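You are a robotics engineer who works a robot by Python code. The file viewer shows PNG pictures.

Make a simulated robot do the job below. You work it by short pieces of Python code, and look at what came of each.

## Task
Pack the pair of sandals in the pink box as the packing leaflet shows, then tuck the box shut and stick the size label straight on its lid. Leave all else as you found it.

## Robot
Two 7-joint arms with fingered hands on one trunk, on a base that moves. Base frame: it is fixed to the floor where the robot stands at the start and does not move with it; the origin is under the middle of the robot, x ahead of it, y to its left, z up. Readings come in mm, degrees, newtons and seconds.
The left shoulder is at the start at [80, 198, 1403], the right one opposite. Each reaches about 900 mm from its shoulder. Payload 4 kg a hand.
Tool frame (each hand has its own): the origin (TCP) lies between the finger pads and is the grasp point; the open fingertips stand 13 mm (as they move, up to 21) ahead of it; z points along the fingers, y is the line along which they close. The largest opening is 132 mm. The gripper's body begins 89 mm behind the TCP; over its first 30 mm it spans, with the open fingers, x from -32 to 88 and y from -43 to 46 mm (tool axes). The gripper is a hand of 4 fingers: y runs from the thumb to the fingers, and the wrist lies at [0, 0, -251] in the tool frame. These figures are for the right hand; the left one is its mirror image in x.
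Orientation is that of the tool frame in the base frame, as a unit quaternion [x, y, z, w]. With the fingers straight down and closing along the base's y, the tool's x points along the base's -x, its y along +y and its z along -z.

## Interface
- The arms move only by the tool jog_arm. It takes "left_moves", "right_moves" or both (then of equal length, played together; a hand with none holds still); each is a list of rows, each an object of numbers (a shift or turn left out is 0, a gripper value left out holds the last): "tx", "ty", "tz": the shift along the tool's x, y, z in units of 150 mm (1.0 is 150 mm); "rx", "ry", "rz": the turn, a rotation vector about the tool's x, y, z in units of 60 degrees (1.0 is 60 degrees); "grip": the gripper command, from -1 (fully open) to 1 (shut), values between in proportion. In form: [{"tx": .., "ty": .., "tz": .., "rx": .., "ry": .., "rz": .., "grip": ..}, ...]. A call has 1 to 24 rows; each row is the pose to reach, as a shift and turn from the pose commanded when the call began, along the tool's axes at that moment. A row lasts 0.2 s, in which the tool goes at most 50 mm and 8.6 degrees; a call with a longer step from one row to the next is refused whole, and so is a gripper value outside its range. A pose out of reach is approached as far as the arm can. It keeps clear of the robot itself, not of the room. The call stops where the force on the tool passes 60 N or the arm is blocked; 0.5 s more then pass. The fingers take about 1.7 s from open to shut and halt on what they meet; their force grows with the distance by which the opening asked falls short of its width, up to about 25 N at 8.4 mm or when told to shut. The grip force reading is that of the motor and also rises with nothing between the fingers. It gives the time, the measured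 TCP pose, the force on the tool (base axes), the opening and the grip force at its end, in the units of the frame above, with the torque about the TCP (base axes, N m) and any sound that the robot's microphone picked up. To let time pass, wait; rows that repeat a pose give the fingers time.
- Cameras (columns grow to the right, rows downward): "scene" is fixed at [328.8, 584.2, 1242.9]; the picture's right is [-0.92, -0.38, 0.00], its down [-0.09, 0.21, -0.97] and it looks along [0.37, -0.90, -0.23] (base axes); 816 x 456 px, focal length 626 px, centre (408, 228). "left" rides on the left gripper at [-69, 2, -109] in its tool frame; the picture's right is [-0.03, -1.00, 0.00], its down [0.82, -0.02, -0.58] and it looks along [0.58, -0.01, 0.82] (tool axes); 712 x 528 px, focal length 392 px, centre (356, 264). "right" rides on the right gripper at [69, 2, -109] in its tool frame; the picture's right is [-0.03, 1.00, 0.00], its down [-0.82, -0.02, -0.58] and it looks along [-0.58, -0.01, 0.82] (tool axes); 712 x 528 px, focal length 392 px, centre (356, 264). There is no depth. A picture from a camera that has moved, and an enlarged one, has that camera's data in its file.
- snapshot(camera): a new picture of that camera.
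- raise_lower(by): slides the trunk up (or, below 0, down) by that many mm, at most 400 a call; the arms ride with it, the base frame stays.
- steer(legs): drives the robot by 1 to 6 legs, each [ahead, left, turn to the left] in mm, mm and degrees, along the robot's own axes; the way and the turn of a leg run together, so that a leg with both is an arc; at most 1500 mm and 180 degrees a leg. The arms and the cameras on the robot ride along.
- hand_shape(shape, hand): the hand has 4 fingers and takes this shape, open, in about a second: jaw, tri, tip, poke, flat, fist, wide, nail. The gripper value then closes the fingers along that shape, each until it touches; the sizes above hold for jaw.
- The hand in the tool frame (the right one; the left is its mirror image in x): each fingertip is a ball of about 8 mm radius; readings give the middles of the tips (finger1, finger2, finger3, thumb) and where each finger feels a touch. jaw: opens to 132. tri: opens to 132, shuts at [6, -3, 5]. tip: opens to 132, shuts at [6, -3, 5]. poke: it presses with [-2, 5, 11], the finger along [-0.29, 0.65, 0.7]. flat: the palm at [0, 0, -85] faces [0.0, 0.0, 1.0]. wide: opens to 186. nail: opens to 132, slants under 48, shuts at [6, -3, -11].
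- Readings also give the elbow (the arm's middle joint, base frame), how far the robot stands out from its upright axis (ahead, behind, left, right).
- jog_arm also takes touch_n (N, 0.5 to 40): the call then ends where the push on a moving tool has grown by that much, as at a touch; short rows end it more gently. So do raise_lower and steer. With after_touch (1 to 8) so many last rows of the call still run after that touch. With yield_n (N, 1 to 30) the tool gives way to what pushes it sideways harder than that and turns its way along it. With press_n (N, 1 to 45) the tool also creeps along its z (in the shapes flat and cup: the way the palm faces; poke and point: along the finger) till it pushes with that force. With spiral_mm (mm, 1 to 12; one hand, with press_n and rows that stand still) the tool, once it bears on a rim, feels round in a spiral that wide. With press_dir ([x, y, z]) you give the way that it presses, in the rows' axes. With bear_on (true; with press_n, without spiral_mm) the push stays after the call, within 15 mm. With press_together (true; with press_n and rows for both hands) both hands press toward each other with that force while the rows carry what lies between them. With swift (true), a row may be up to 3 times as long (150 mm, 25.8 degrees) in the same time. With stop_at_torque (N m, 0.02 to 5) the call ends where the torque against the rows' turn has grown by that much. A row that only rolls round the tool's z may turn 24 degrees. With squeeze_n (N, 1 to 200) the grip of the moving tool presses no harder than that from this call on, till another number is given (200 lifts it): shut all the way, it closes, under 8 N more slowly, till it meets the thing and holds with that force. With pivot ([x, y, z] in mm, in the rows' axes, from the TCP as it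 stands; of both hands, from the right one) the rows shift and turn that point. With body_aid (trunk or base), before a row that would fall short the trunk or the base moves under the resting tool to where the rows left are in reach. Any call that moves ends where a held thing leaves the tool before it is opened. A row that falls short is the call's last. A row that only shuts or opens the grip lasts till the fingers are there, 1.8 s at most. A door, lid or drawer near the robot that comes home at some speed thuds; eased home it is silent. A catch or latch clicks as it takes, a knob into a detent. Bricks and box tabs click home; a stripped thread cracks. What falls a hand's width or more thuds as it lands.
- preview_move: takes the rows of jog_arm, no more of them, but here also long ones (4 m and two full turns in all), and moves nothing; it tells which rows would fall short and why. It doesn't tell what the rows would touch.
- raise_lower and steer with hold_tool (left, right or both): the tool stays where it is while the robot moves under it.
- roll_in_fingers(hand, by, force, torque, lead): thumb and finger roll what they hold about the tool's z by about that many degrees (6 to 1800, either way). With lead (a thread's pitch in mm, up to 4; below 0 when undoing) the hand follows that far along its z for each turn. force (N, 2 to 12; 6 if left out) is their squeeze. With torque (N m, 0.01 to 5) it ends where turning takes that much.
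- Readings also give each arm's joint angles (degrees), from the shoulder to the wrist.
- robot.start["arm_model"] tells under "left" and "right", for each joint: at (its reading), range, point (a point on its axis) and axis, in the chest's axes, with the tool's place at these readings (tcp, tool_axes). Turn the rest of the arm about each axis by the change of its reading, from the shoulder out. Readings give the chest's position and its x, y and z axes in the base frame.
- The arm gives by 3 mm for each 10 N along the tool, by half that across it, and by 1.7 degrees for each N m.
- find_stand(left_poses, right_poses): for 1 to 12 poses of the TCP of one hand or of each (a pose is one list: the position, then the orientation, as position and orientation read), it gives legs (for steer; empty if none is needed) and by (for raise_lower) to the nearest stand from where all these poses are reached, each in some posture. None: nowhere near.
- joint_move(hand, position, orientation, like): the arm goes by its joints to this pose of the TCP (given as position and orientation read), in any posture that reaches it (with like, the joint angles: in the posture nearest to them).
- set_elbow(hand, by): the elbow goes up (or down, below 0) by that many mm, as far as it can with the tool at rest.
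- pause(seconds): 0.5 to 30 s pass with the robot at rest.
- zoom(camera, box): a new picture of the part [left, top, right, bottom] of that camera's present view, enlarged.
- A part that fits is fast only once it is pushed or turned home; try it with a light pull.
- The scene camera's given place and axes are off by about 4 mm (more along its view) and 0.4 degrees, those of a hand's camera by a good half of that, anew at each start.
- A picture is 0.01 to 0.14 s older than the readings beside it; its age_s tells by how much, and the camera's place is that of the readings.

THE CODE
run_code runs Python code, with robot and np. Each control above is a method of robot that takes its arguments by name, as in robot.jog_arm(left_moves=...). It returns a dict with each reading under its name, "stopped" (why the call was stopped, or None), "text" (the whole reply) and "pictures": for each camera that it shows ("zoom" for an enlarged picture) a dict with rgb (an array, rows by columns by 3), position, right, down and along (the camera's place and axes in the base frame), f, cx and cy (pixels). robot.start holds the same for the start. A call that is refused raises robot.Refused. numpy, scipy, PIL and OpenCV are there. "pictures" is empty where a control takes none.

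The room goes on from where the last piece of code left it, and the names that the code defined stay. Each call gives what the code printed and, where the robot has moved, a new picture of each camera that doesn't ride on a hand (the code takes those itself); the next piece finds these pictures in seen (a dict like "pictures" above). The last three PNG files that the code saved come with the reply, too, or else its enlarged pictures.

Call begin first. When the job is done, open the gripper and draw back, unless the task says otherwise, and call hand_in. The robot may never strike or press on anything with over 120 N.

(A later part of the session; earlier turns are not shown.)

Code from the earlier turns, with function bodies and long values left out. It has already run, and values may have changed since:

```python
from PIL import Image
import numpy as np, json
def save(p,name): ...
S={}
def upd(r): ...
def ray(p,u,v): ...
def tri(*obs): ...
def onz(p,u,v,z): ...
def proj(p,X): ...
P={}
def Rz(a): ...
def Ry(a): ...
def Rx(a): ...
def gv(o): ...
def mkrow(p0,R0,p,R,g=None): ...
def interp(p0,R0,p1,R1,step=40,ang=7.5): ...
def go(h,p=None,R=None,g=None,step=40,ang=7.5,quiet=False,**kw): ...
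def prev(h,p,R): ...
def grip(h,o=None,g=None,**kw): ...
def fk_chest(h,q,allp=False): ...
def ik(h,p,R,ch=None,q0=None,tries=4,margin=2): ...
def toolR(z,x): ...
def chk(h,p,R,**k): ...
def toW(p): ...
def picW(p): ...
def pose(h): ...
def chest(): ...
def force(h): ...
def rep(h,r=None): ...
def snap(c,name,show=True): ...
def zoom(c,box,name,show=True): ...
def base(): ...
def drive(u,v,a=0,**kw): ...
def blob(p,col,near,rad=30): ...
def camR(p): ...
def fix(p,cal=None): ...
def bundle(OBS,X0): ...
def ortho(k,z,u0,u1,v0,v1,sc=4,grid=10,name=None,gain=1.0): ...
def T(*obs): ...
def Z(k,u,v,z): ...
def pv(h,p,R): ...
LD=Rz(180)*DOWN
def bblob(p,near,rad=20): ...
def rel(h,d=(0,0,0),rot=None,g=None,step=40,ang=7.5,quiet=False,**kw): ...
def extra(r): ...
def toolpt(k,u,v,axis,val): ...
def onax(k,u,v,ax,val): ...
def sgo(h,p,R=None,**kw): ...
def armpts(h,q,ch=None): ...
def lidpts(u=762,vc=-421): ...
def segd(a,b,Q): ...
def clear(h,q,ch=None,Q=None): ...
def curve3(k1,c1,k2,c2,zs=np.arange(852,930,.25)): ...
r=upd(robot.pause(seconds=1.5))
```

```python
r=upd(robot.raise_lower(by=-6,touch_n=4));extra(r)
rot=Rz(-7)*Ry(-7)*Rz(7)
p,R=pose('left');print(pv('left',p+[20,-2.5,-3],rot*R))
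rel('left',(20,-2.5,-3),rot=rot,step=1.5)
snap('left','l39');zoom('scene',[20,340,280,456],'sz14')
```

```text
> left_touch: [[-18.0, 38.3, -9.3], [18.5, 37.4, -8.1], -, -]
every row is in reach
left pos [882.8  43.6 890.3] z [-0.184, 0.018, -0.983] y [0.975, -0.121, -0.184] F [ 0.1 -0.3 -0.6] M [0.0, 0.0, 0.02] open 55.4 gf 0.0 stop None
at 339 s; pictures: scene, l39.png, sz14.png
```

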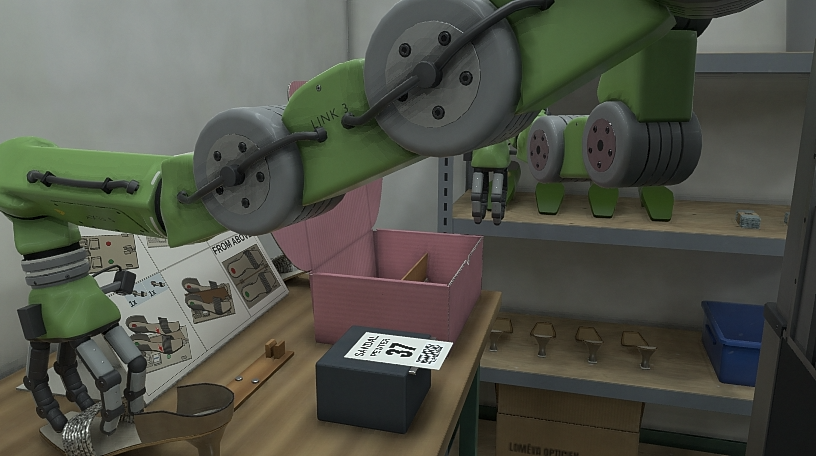

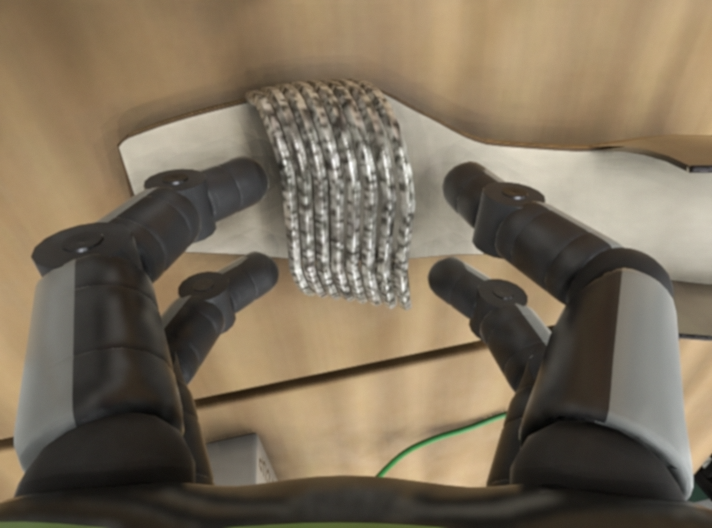

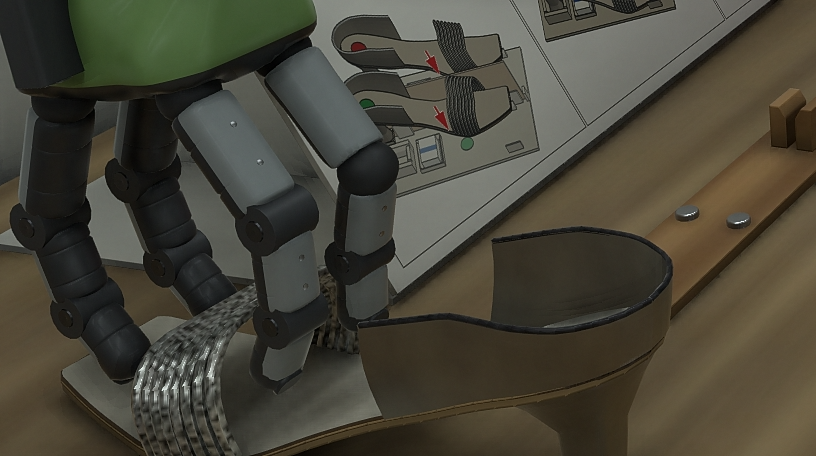

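```python
rel('left',(3,0,40),step=8,quiet=True)
sgo('left',[840,50,1010],Rz(80)*LD,quiet=True)
sgo('left',[790,0,1000],Rz(82)*Rx(0)*LD,quiet=True,g=-1)
snap('left','l40');zoom('scene',[120,360,260,456],'sz15')
sgo('left',[790,62,1000],Rz(-8)*Ry(12)*LD,quiet=True)
snap('left','l41')
```

```text
at 347 s; pictures: scene, l40.png, sz15.png, l41.png
```

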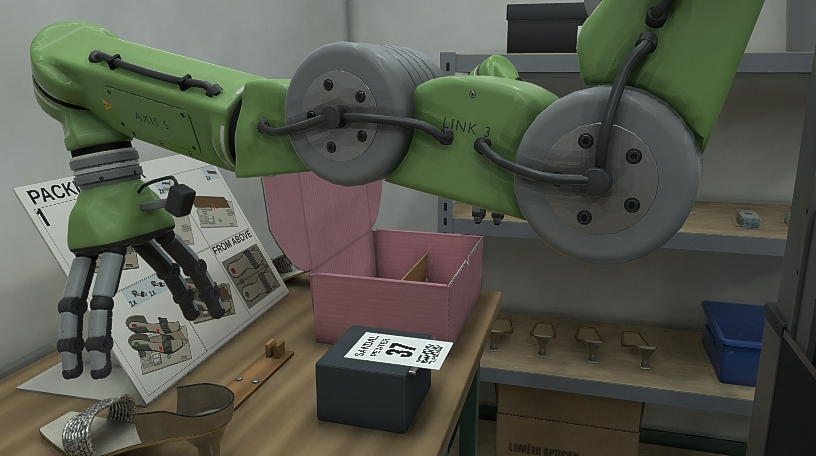

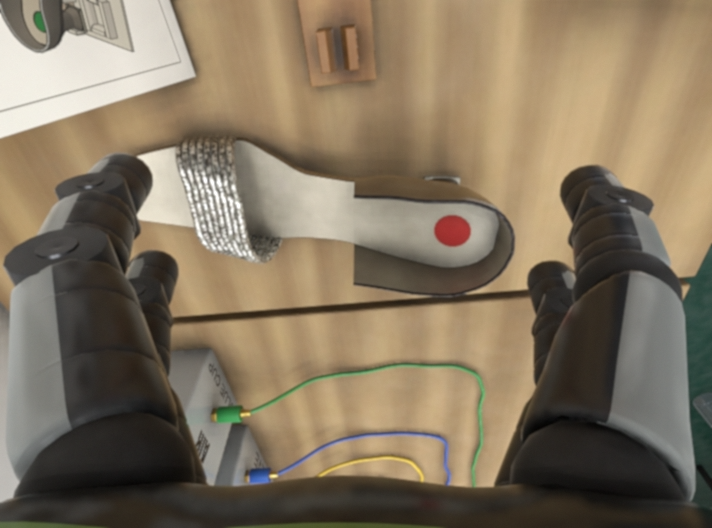

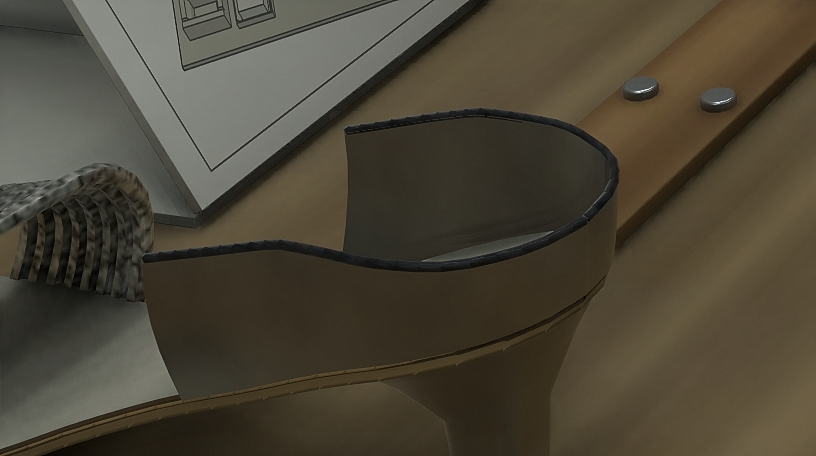

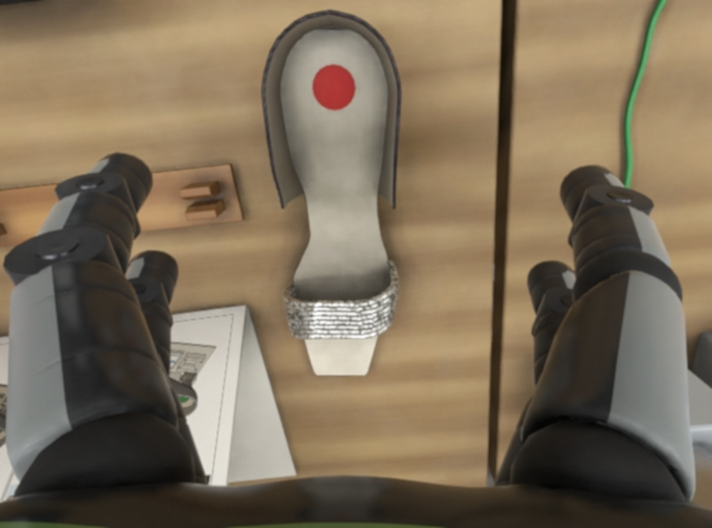

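```python
zs=np.arange(895,945,.25)
for nm,a,b in[('R',[(282,207),(274,172),(266,130),(264,90),(268,55),(285,28)],[(346,130),(410,122),(482,112),(530,119),(570,128),(600,148),(615,170)]),('L',[(394,208),(397,170),(399,130),(399,90),(392,55),(372,27)],[(143,258),(210,252),(278,244),(325,255),(385,265),(440,267),(500,255),(560,233),(600,203)])]:
    print(nm,[o[:1] for o in curve3('l41',a,'sz15',b,zs)])
print('front R',T(('l41',282,207),('sz15',346,130),('l40',355,196)),'front L',T(('l41',394,208),('sz15',143,258),('l40',355,284)))
print('dot',T(('l41',334,87),('l40',452.5,231)))
print('toe',Z('l41',315,374,857.7),Z('l41',367,375,857.7))
print('wall foot R',T(('l41',304,190),('l40',354,182)))
print('wall foot L',[onax('sz15',u,v,1,vv) for u,v,vv in[(182,399,70),(385,372,78),(480,350,78)]])
```

```text
R [[[795.2, 18.1, 916.8]], [[775.7, 18.5, 922.0]], [[755.2, 19.6, 927.0]], [[738.1, 22.4, 928.0]], [[723.9, 26.0, 923.0]], []]
L [[[802.4, 77.8, 916.8]], [[781.4, 80.3, 923.0]], [[762.1, 82.1, 927.5]], [[744.8, 83.2, 927.8]], [[730.4, 81.1, 927.8]], [[718.9, 73.3, 928.2]]]
front R (array([796.2,  18.6, 916.9]), [1.2, 0.2, 1.2]) front L (array([803.1,  78.2, 916.8]), [0.8, 0.1, 0.8])
dot (array([741.1,  53.4, 905.3]), [1.4, 1.4])
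toe [953.    6.3 857.7] [958.9  49.3 857.7]
wall foot R (array([796.8,  26.2, 881.1]), [2.1, 2.1])
wall foot L [array([804.5,  70. , 878.2]), array([746.7,  78. , 899.3]), array([723.7,  78. , 908.2])]
at 347 s; pictures: none, as the robot has not moved
```

```python
Rw=Rz(-4.8)*Rx(8)*Ry(4)*LD   # top leans to -v, and to the toe
zt=Rw.apply([0,0,1]);print(zt.round(3))
ballc=np.array([761,20.5,914.5]);tg=ballc-5*zt
print([ (tg+Rw.apply([x,0,5])).round(1) for x in(-18,18)])
sgo('left',tg-60*zt,Rw,g=gv(26),quiet=True)
sgo('left',tg-28*zt,Rw,step=10,touch_n=3)
snap('left','l42');zoom('scene',[120,340,260,456],'sz15')
```

```text
[-0.1  0.1 -1. ]
[array([743.1,  21.8, 915.7]), array([778.9,  19.2, 913.3])]
left pos [765.2  15.7 947.8] z [-0.062, 0.144, -0.988] y [-0.083, -0.987, -0.139] F [ 0.3 -0.  -0.4] M [-0.0, -0.01, -0.01] open 26.5 gf 0.0 stop None
at 352 s; pictures: scene, l42.png, sz15.png
```

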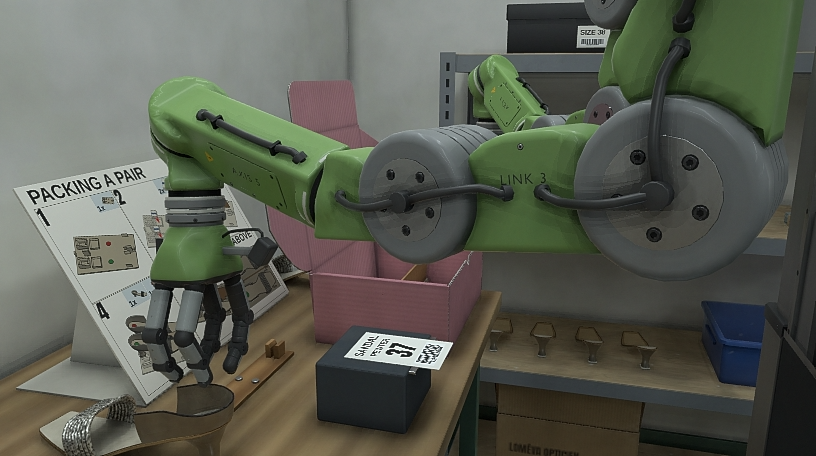

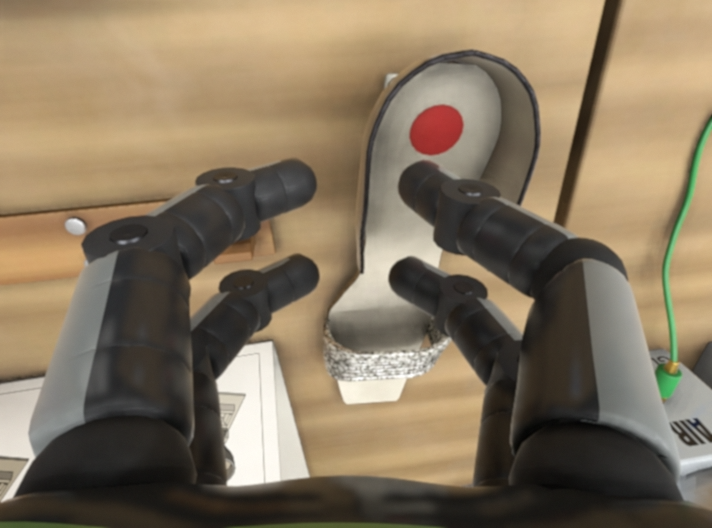

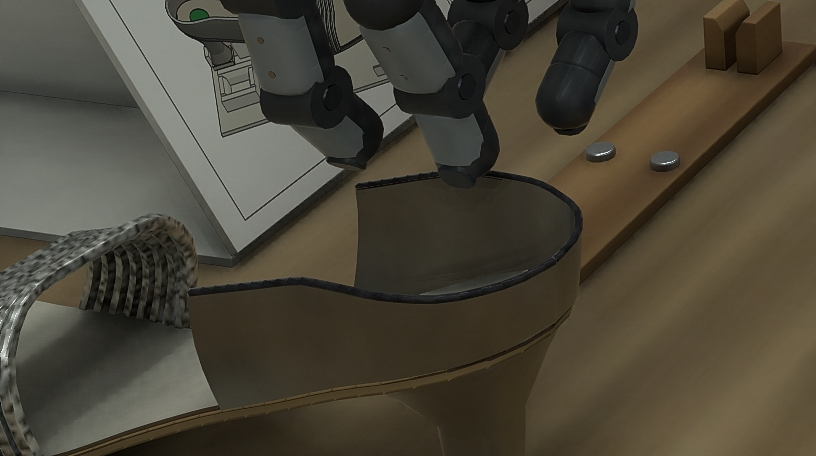

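```python
sgo('left',tg+[0,1,0],Rw,step=4,touch_n=2.5)
snap('left','l42',0)
grip('left',10)
grip('left',g=1.0);print(S['left_fingertips'])
snap('left','l43',0);zoom('scene',[20,340,280,456],'sz15')
Image.fromarray(np.hstack([P['l42']['rgb'],P['l43']['rgb']])).save('a.png')
```

```text
left pos [760.1  20.4 919.8] z [-0.056, 0.146, -0.988] y [-0.083, -0.987, -0.141] F [-0.4  0.   0.4] M [0.02, 0.02, 0.0] open 26.5 gf 0.1 stop None
   > left_touch: [[-18.3, 0.6, 3.1], [17.6, 2.3, 2.1], [17.7, -2.9, 3.8], [-20.1, -1.8, 4.0]]
left pos [760.7  21.8 920.4] z [-0.056, 0.146, -0.988] y [-0.081, -0.987, -0.141] F [ 0.4  0.7 -0.4] M [0.0, 0.01, 0.06] open 10.3 gf 0.0 stop None
   > left_touch: [[-17.8, 0.8, 2.4], [18.5, 0.9, 2.0], [18.1, -2.7, 3.2], [-19.5, -2.1, 2.1]]
left pos [760.5  21.6 919.9] z [-0.058, 0.148, -0.987] y [-0.083, -0.986, -0.143] F [-0.3  0.1  0.4] M [-0.02, 0.05, 0.05] open 8.5 gf 25.5 stop None
[[-18.0, 6.3, 2.3], [17.7, 5.9, 1.8], [17.9, -7.1, 2.9], [-18.9, -5.7, 2.6]]
at 356 s; pictures: scene, sz15.png, a.png
```

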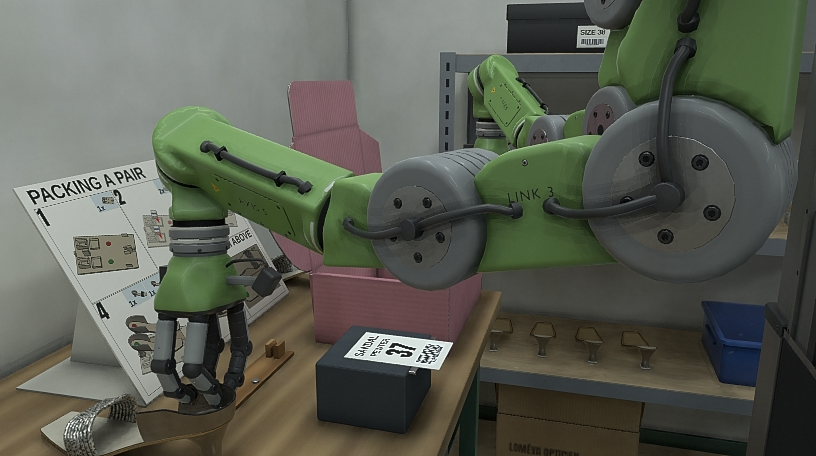

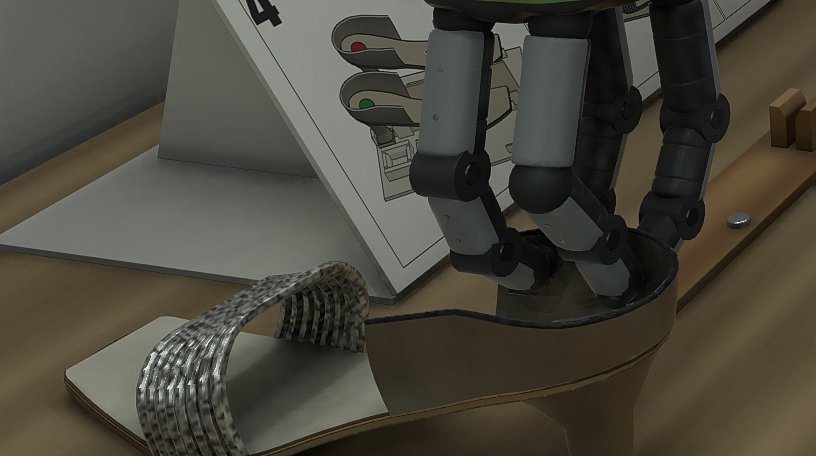

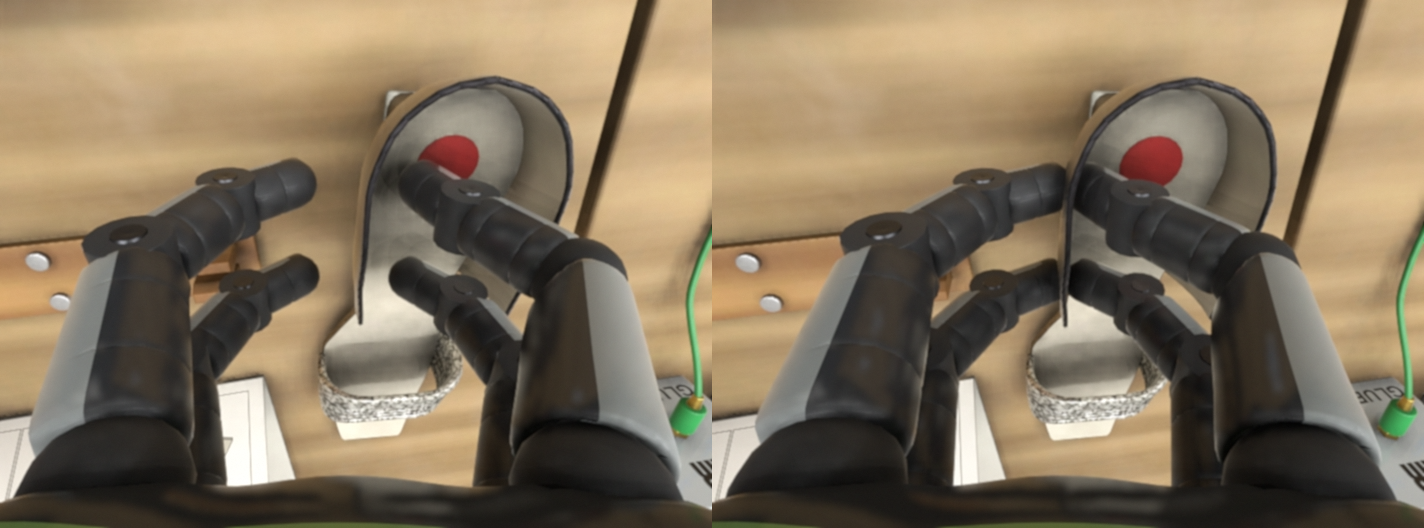

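```python
zoom('scene',[20,340,280,456],'sz15',0);pose0=pose('left')
rel('left',(0,0,25),step=3)
r=upd(robot.pause(seconds=2));print(r['text'].split('left_mean force')[1][:30],S['left_moment'])
snap('left','l44',0);zoom('scene',[20,340,280,456],'sz16')
Image.fromarray(np.hstack([P['l43']['rgb'],P['l44']['rgb']])).save('a.png')
```

```text
> left_touch: [[-18.5, 0.7, 3.3], [18.3, 0.3, 2.1], [18.6, -1.4, 3.7], [-19.0, -2.2, 1.8]]
left pos [757.4  21.8 944.8] z [-0.058, 0.144, -0.988] y [-0.083, -0.987, -0.139] F [ 0.1  0.2 -2.2] M [-0.08, 0.11, 0.01] open 8.3 gf 25.0 stop None
: [0.0, 0.18, -2.01]
left_mome [-0.07, 0.1, -0.03]
at 360 s; pictures: scene, sz16.png, a.png
```

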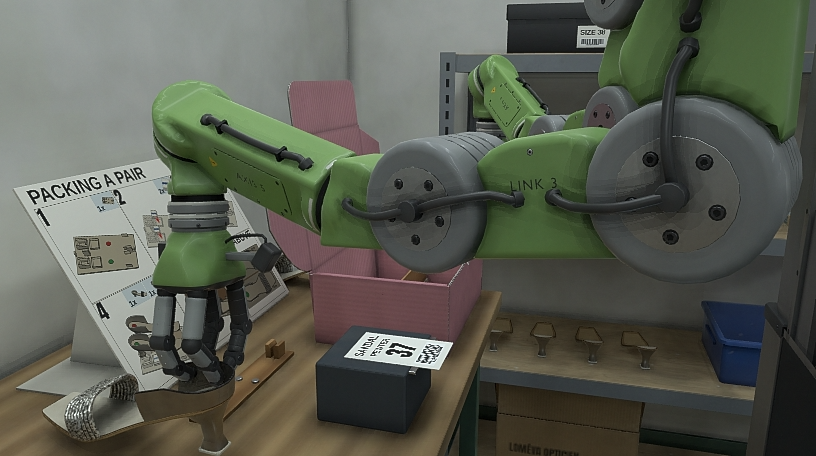

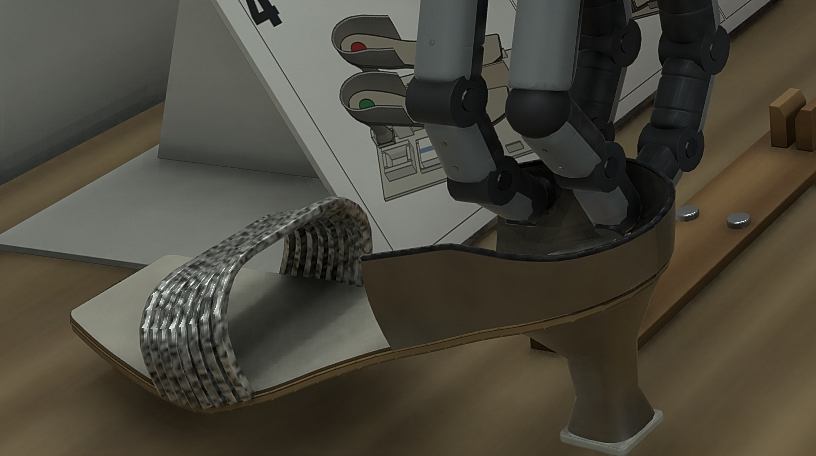

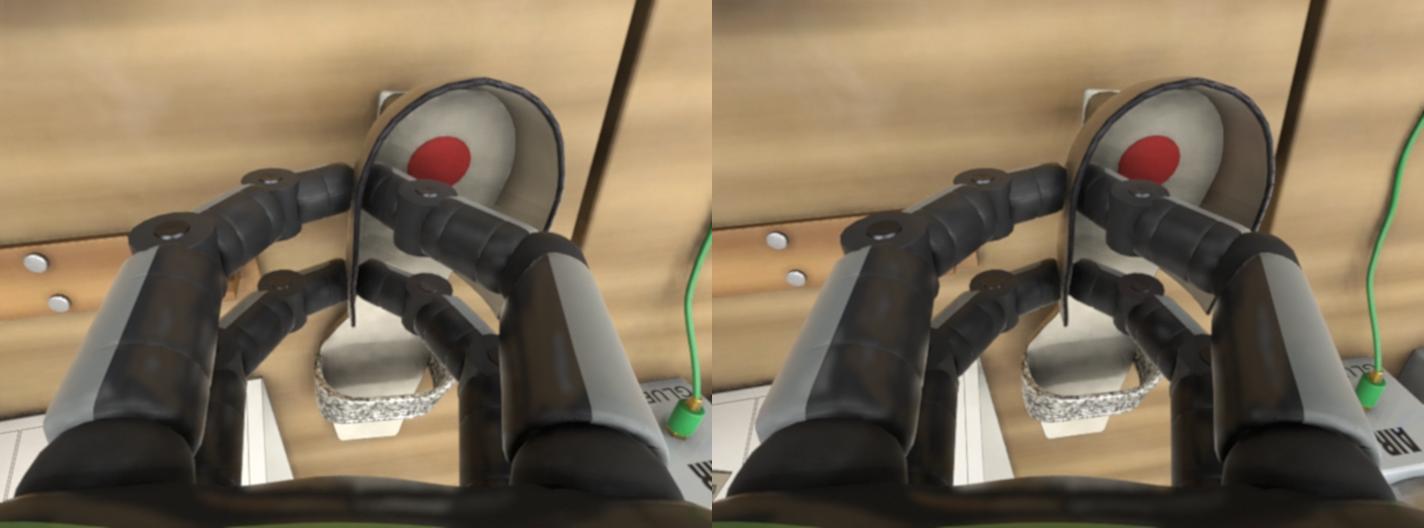

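```python
zoom('scene',[180,400,250,456],'sz17');zoom('left',[350,70,450,145],'lz44')
t,R=pose('left');print(t)
print('toe L',T(('sz16',72,315),('l44',395,434)),'toe R',T(('sz16',172,255),('l44',336,436)))
print('heel rear right',T(('sz16',662,413),('l44',374,92)))
print([Z('sz16',u,v,877) for u,v in[(561,433),(620,450),(662,413)]])
b=blob(P['l44'],'red',np.array([437,160]));print(b)
```

```text
[757.5  21.9 944.7]
toe L (array([953.3,  47. , 880.9]), [1.3, 1.3]) toe R (array([948.3,   4.2, 881.1]), [0.8, 0.8])
heel rear right (array([721.9,  39. , 875.4]), [0.4, 0.4])
[array([745.4,  60.1, 877. ]), array([721.8,  63.3, 877. ]), array([720. ,  41.2, 877. ])]
(array([438.7, 160. ]), np.int32(2112))
at 360 s; pictures: sz17.png, lz44.png
```

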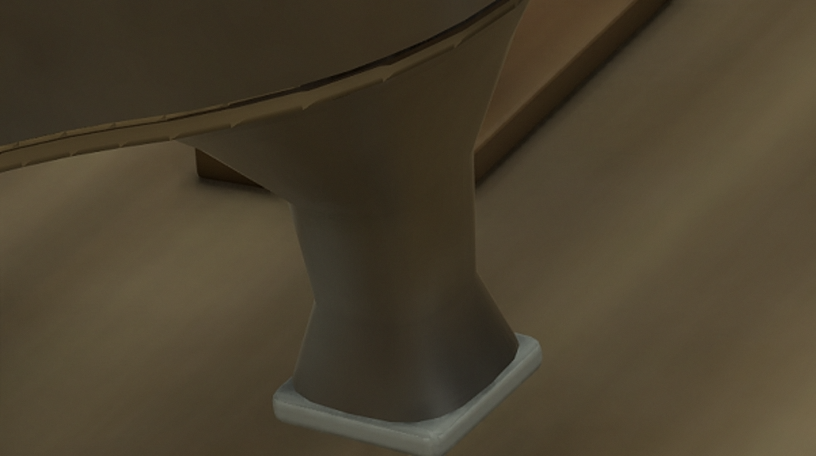

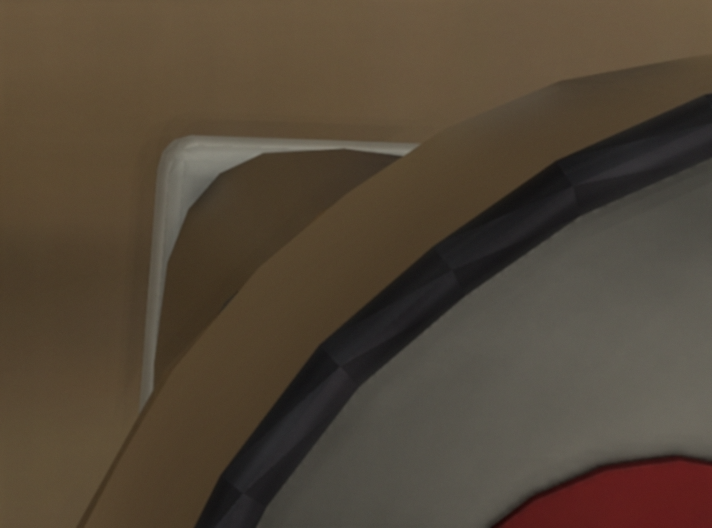

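```python
k='lz44';t,R=P[k]['pose']
A=[Z(k,u,v,876) for u,v in[(185,135),(415,143),(160,165),(141,400)]];print(A)
ax=np.array([950.8,25.6,0])-[734,50,0];ax/=np.linalg.norm(ax);lat=np.cross([0,0,1],ax);print(np.degrees(np.arctan2(ax[1],ax[0])))
rear=(A[0]@ax+A[1]@ax)/2;right=(A[2]@lat+A[3]@lat)/2
hc=ax*(rear+12.3)+lat*(right+11.5)+[0,0,874];print('heel centre',hc,'dot',Z('l44',438.7,159,929.5))
HEEL=R.inv().apply(hc-t);yawS=np.degrees(np.arctan2(ax[1],ax[0]));Rrel=Rz(-yawS)*R  # hand orientation when the sandal points along +u
print(HEEL)
Rb=Rz(-90)*Rrel
hb=np.array([710.5,-311,855.]);tb=hb-Rb.apply(HEEL);print(tb,Rb.apply([0,0,1]),Rb.apply([1,0,0]))
c,C=chest()
for dz in(0,70):
  for z in(10,130):chk('left',tb+[0,0,z],Rb,ch=(c+[0,0,dz],C),tries=1)
rep('right')
```

```text
[array([721.2,  39.9, 876. ]), array([722.6,  54.3, 876. ]), array([722.7,  38.3, 876. ]), array([736.6,  36.6, 876. ])]
-6.421396481290892
heel centre [734.4  48.5 874. ] dot [737.   51.3 929.5]
[-20.1 -14.5  75. ]
[ 686.6 -336.9  925.7] [ 0.1  0.1 -1. ] [ 0.  -1.  -0.1]
left [ 686.6 -336.9  935.7] err 0.0 [-57.4  45.5  26.   19.4 135.7 109.7  24.1]
left [ 686.6 -336.9 1055.7] err 0.0 [-57.4  46.5  41.7  15.4 124.6 128.8  11.2]
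left [ 686.6 -336.9  935.7] err 0.0 [-57.4  56.2   4.3  18.5 142.8  93.8  33.2]
left [ 686.6 -336.9 1055.7] err 0.0 [-57.4  44.2  34.1  18.6 131.  118.5  18.5]
right pos [ 557.3 -639.   984.6] z [-0.002, 0.008, -1.0] y [0.005, 1.0, 0.008] F [-0.5 -0.2  0.7] M [-0.01, 0.03, -0.01] open 30.5 gf 0.1 stop None
at 360 s; pictures: none, as the robot has not moved
```

```python
Rb=Rz(-90)*Ry(2.5)*Rx(2)*Rrel
rel('left',(0,0,50),step=20,quiet=True)
r=upd(robot.raise_lower(by=62));extra(r)
sgo('left',[730,60,1060],quiet=True,step=25)
sgo('left',[700,50,1060],Rb,quiet=True,ang=5)
sgo('left',[675,-230,1062],Rb,step=25)
snap('left','l45');zoom('scene',[240,130,500,360],'sz16')
```

```text
> left_touch: [[-17.8, 1.4, 2.7], [17.8, 0.7, 1.9], [17.8, -2.0, 3.2], [-18.3, -2.2, 2.0]]
   > left_touch: [[-18.1, 0.7, 2.7], [17.4, 1.6, 2.9], [18.4, -1.6, 2.9], [-18.4, -1.6, 2.9]]
left pos [ 674.3 -233.5 1063.8] z [0.166, 0.119, -0.979] y [-0.985, -0.017, -0.169] F [-1.1 -0.5 -1.9] M [0.13, 0.03, 0.02] open 8.0 gf 24.5 stop None
at 370 s; pictures: scene, l45.png, sz16.png
```

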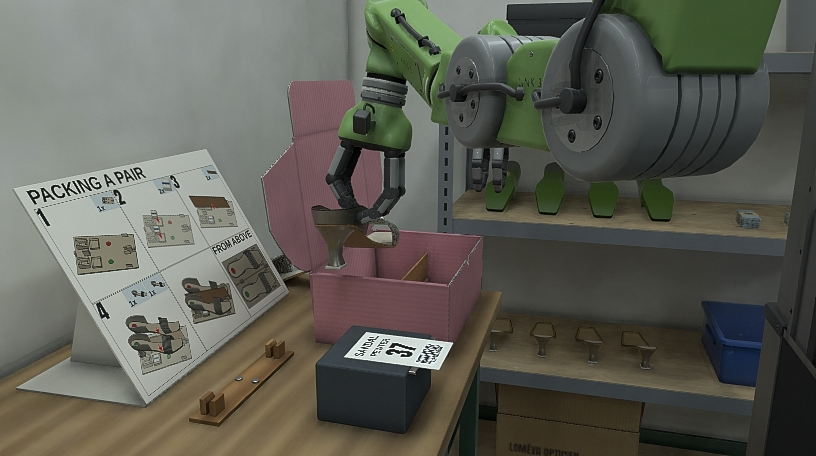

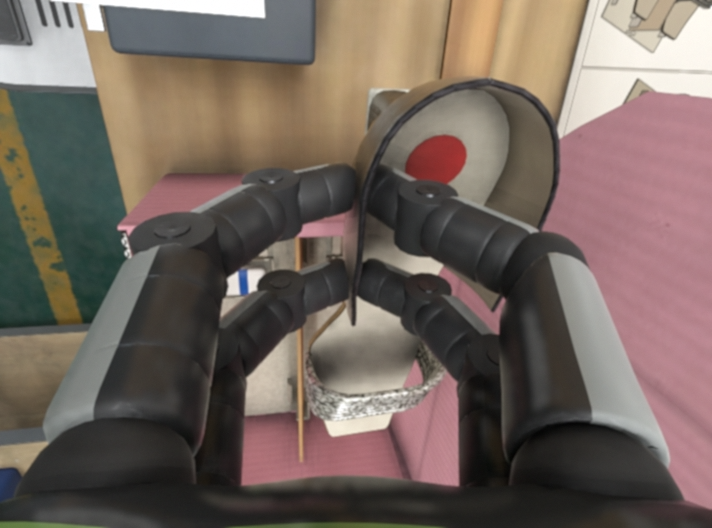

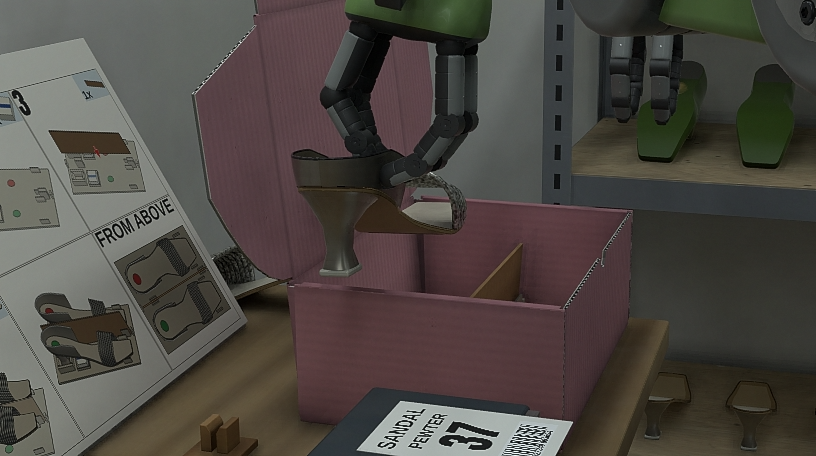

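```python
t,R=pose('left');tb=hb-Rb.apply(HEEL);print(tb)
sgo('left',[tb[0],tb[1],1045],Rb,step=25,quiet=True)
snap('left','l46');zoom('left',[130,0,450,200],'lz46');zoom('scene',[310,200,420,290],'sz17')
```

```text
[ 684.2 -339.9  923.6]
at 372 s; pictures: scene, l46.png, lz46.png, sz17.png
```

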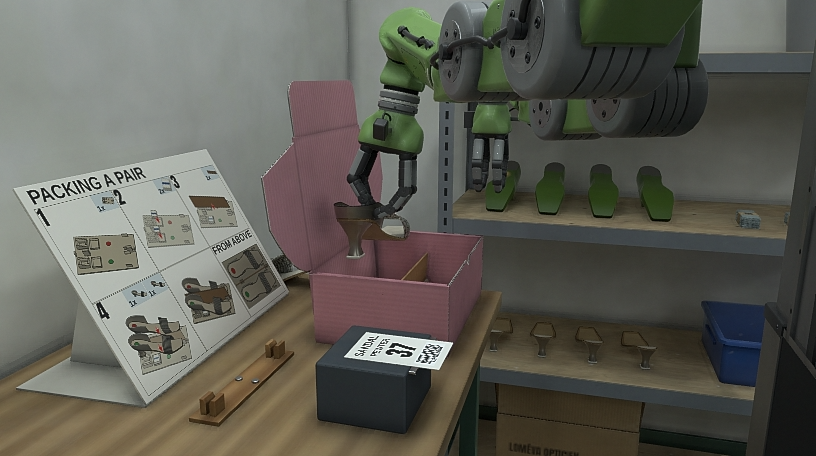

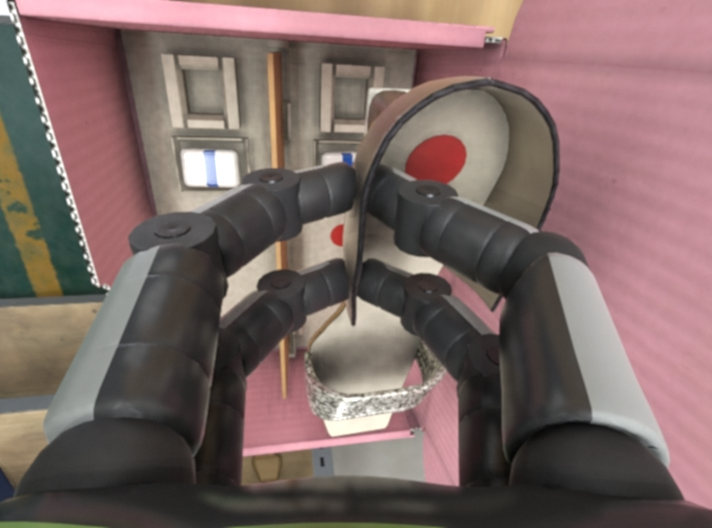

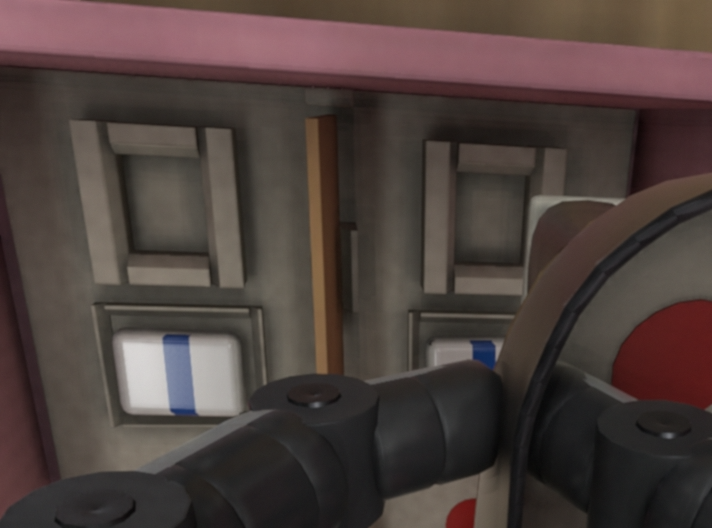

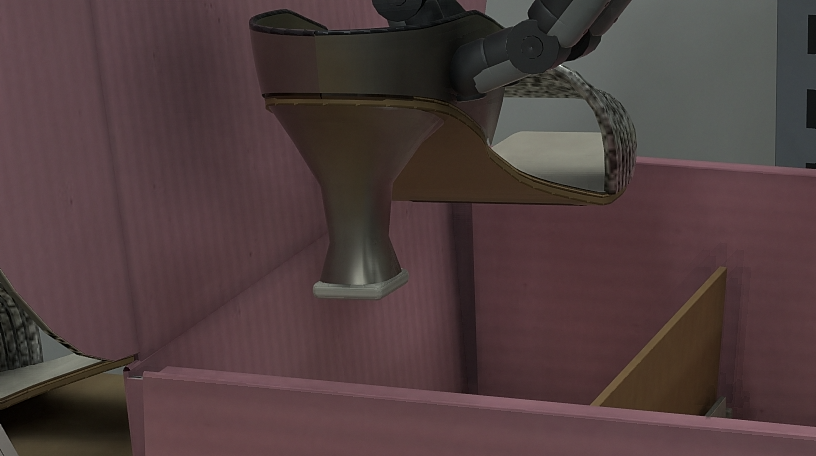

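```python
k='lz46';t,R=P[k]['pose'];print(t)
sr=[Z(k,u,v,855.5) for u,v in[(457,171),(525,175),(523,265),(455,262)]];print('red sock',sr,np.mean(sr,0))
sg=[Z(k,u,v,855.5) for u,v in[(122,153),(196,157),(208,254),(133,252)]];print('green sock',sg,np.mean(sg,0))
print('outer tops red',[Z(k,u,v,871) for u,v in[(425,140),(567,149),(424,292)]],'green',[Z(k,u,v,871) for u,v in[(70,121),(233,129),(244,287),(93,285)]])
x,e=T((k,532,198),('sz17',381,289));print('heel corner',x,e)
print([Z(k,u,v,x[2]) for u,v in[(538,195),(620,198),(529,207),(524,295)]])
print('rear left',onax('sz17',314,286,1,x[1]),'rear right',onax('sz17',381,288,1,x[1]))
print('dot',Z('l46',436,157,x[2]+53))
print('toe',[Z('l46',u,v,x[2]-4) for u,v in[(329,436),(387,431)]])
print('divider top',Z('l46',274,54,925),Z('l46',284,398,925))
print('left wall inner top',Z('l46',300,38,961),'right wall',Z('l46',300,443,961))
```

```text
[ 686.5 -339.3 1046.6]
red sock [array([ 701.7, -302.1,  855.5]), array([ 723.8, -302.4,  855.5]), array([ 724.9, -330. ,  855.5]), array([ 701.7, -329.6,  855.5])] [ 713.  -316.1  855.5]
green sock [array([ 601.1, -301.2,  855.5]), array([ 622.2, -301.4,  855.5]), array([ 622.7, -329.1,  855.5]), array([ 600.1, -329. ,  855.5])] [ 611.5 -315.2  855.5]
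outer tops red [array([ 689.9, -293.2,  871. ]), array([ 733.3, -293.8,  871. ]), array([ 689.9, -336.6,  871. ])] green [array([ 591.8, -292.9,  871. ]), array([ 635.2, -292.8,  871. ]), array([ 634.3, -336.1,  871. ]), array([ 590.5, -336.4,  871. ])]
heel corner [ 699.8 -298.4  982.2] [0.0, 0.0]
[array([ 700.9, -297.9,  982.2]), array([ 717.3, -297.8,  982.2]), array([ 699.3, -300. ,  982.2]), array([ 699.4, -316.4,  982.2])]
rear left [ 720.9 -298.4  981.4] rear right [ 699.8 -298.4  982.5]
dot [ 712.9 -314.  1035.2]
toe [array([ 686.8, -524.6,  978.2]), array([ 729.4, -526.7,  978.2])]
divider top [ 660.2 -288.3  925. ] [ 655.7 -540.5  925. ]
left wall inner top [ 672.  -280.8  961. ] right wall [ 666.8 -551.5  961. ]
at 372 s; pictures: none, as the robot has not moved
```

```python
def about(h,pt,newpt,rot,**kw):
    t,R=pose(h);pt=np.array(pt,float)
    return go(h,np.array(newpt,float)+rot.apply(t-pt),rot*R,**kw)
t,R=pose('left');HEEL=R.inv().apply(np.array([710.8,-310.2,979])-t);print(HEEL)
about('left',[710.8,-310.2,979],[712.2,-315,975],Rz(0.4)*Ry(-2.5),quiet=True)
rel('left',(0,0,-82),step=6,touch_n=2)
snap('left','l47');zoom('left',[230,30,470,200],'lz47')
```

```text
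[-20.7 -12.6  73.6]
   > left_touch: [[-17.6, 1.0, 3.2], [18.0, 0.5, 2.6], [18.1, -1.8, 1.4], [-18.4, -1.7, 2.1]]
left pos [ 683.4 -344.7  958.1] z [0.212, 0.113, -0.971] y [-0.976, -0.03, -0.217] F [-0.2 -0.7 -1.8] M [0.08, 0.03, -0.04] open 8.0 gf 25.4 stop None
at 376 s; pictures: scene, l47.png, lz47.png
```

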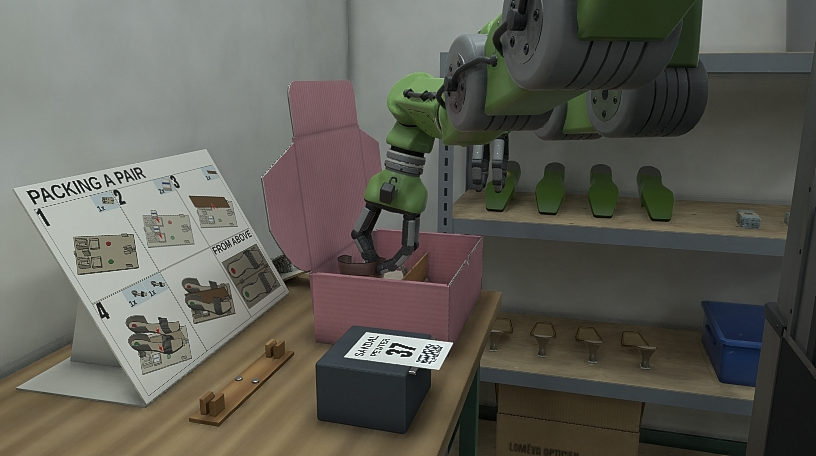

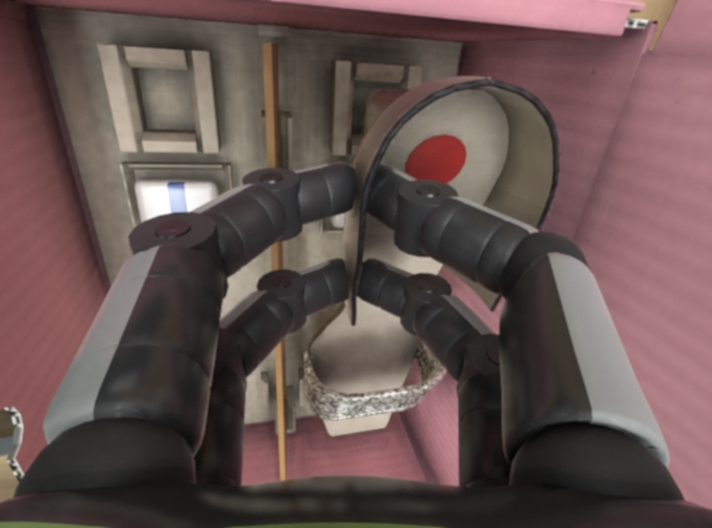

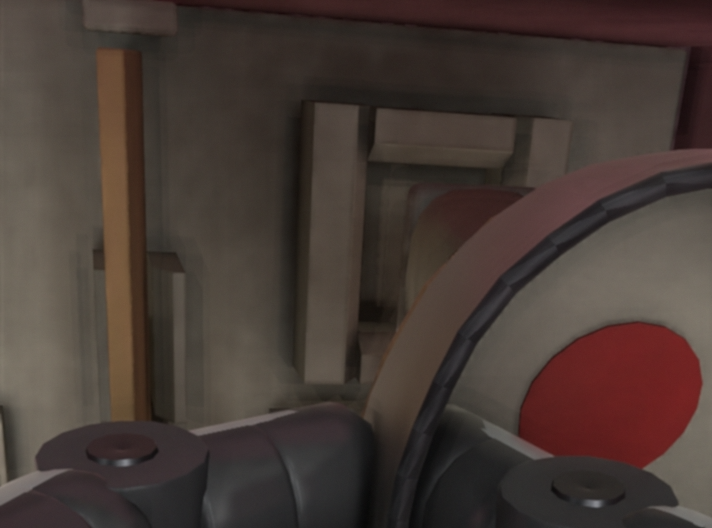

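```python
k='lz47';t,R=P[k]['pose'];hz=(t+R.apply(HEEL))[2];print(t+R.apply(HEEL))
print('sock tops',[Z(k,u,v,871) for u,v in[(315,102),(571,122),(305,381)]])
print('sock inner',[Z(k,u,v,865) for u,v in[(369,162),(503,168),(359,322)]])
print('heel',[Z(k,u,v,hz+3) for u,v in[(420,183),(520,187),(408,197),(399,300)]])
print('toe',[Z('l47',u,v,hz-1) for u,v in[(329,435),(387,430)]])
```

```text
[ 710.2 -315.4  891.5]
sock tops [array([ 690.1, -292.8,  871. ]), array([ 732.5, -293.4,  871. ]), array([ 689.9, -335.6,  871. ])]
sock inner [array([ 700.5, -301.2,  865. ]), array([ 723.7, -301.1,  865. ]), array([ 700.2, -326.7,  865. ])]
heel [array([ 701.6, -301.7,  894.5]), array([ 716.7, -301.6,  894.5]), array([ 700. , -303.6,  894.5]), array([ 699.7, -317.8,  894.5])]
toe [array([ 690. , -526. ,  890.5]), array([ 732.9, -530.1,  890.5])]
at 376 s; pictures: none, as the robot has not moved
```

```python
rel('left',(0,-0.3,-36),step=1.6,touch_n=1.5)
t,R=pose('left');print(t+R.apply(HEEL))
snap('left','l48');zoom('left',[230,30,470,200],'lz48')
```

```text
> left_touch: [[-18.2, 0.8, 2.1], [18.5, 1.3, 2.6], [18.5, -1.5, 1.6], [-19.6, -2.2, 2.0]]
   > stopped in row 18 (left hand): the force on the tool changed by as much as was asked; the commanded pose now lies on the row's line, as far along as the tool got
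left pos [ 684.8 -344.2  933.7] z [0.214, 0.111, -0.971] y [-0.976, -0.029, -0.218] F [-0.6  0.7 -1. ] M [0.04, 0.07, 0.02] open 7.9 gf 25.0 stop stopped in row 18 (left hand): the force on the tool changed by as much as was asked; the commanded pose now lies on the row's line, as far along as the tool got
[ 711.8 -315.1  867.1]
at 381 s; pictures: scene, l48.png, lz48.png
```

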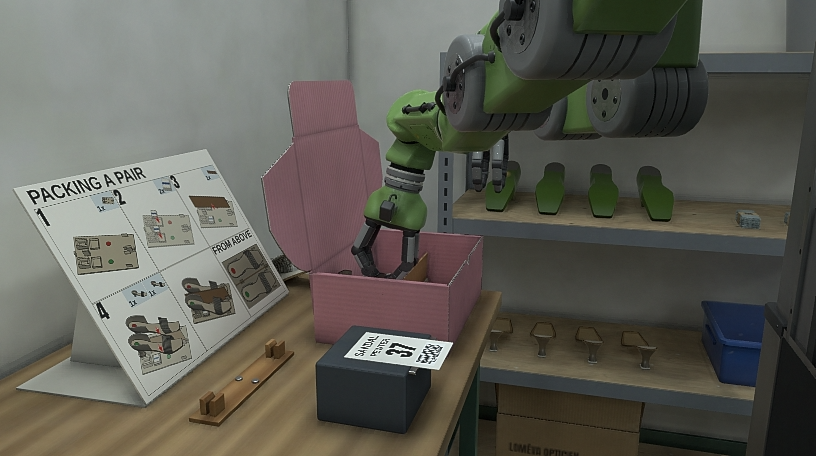

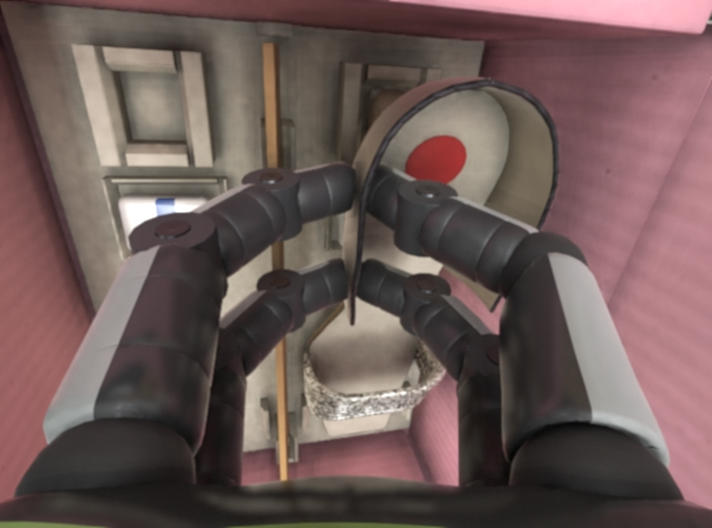

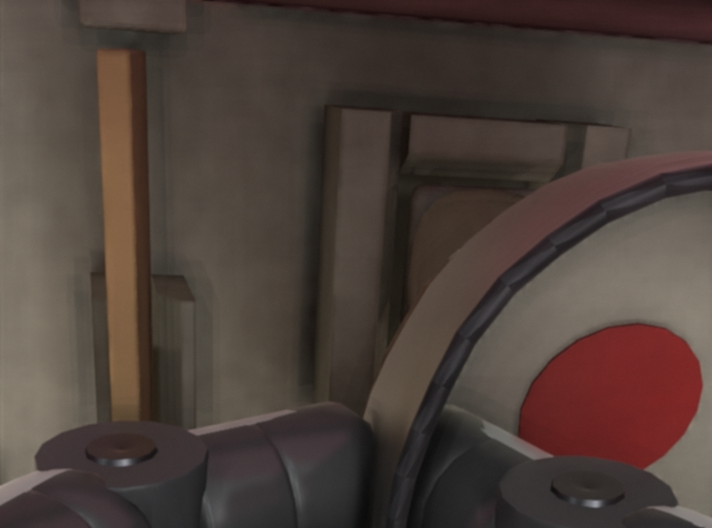

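```python
pt=np.array([712,-465,856.])
about('left',pt,pt+[0,0.3,0],Rx(-4),step=1.2,ang=0.4,touch_n=1.5)
t,R=pose('left');print(t+R.apply(HEEL))
snap('left','l48');zoom('left',[230,30,470,200],'lz48')
```

```text
> left_touch: [[-17.6, 0.8, 3.4], [17.9, 0.6, 3.3], [19.0, -1.9, 2.5], [-19.4, -1.7, 2.0]]
   > stopped in row 3 (left hand): the force on the tool changed by as much as was asked; the commanded pose now lies on the row's line, as far along as the tool got
left pos [ 683.5 -342.1  933.4] z [0.209, 0.102, -0.973] y [-0.976, -0.035, -0.213] F [ 0.1 -0.  -1.1] M [0.11, 0.03, 0.01] open 7.9 gf 24.9 stop stopped in row 3 (left hand): the force on the tool changed by as much as was asked; the commanded pose now lies on the row's line, as far along as the tool got
[ 710.  -313.5  866.4]
at 382 s; pictures: scene, l48.png, lz48.png
```

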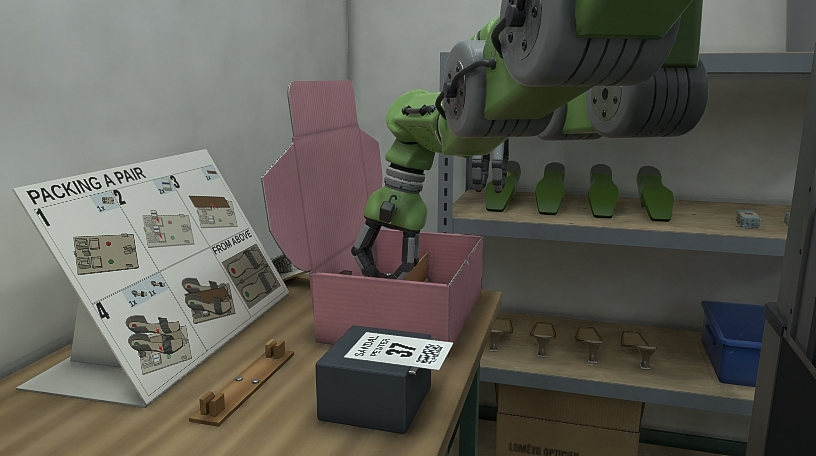

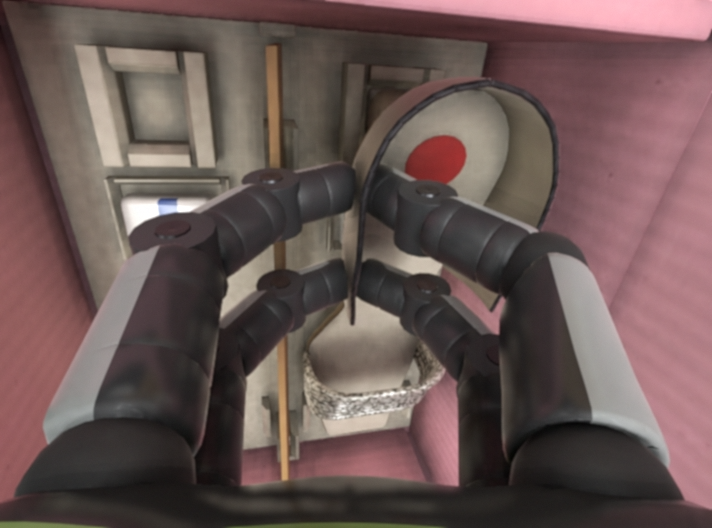

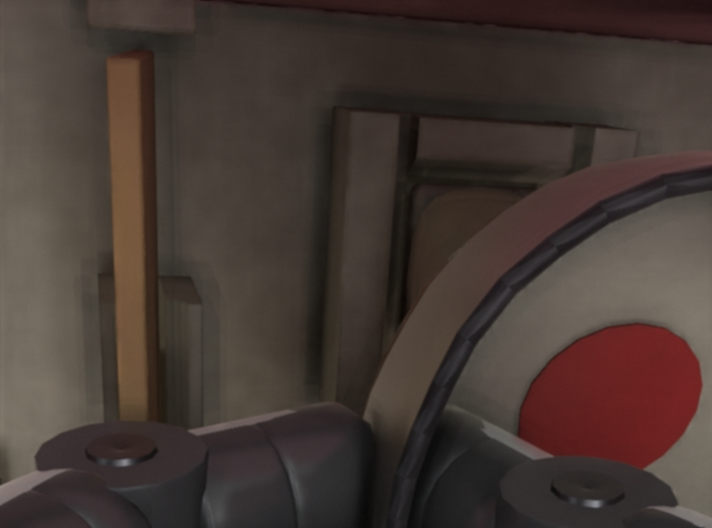

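```python
rel('left',(1.2,-0.5,0.5),quiet=True)
grip('left',15)
snap('left','l49',0)
rel('left',(0,0,30),step=5,touch_n=4)
rel('left',(-10,0,70),g=gv(70),quiet=True)
snap('left','l50',0);zoom('left',[300,0,560,330],'lz50')
Image.fromarray(np.hstack([P['l49']['rgb'],P['l50']['rgb']])).save('a.png')
```

```text
> left_touch: [-, [18.7, 19.0, 0.8], -, -]
left pos [ 686.2 -342.8  932.9] z [0.213, 0.097, -0.972] y [-0.976, -0.032, -0.217] F [-0.1  0.6  1.4] M [-0.02, 0.04, 0.0] open 15.1 gf 0.0 stop None
left pos [ 685.3 -343.7  963.5] z [0.213, 0.097, -0.972] y [-0.976, -0.032, -0.217] F [-0.1 -0.1 -0.2] M [0.01, 0.02, 0.0] open 14.5 gf 0.0 stop None
at 386 s; pictures: scene, lz50.png, a.png
```

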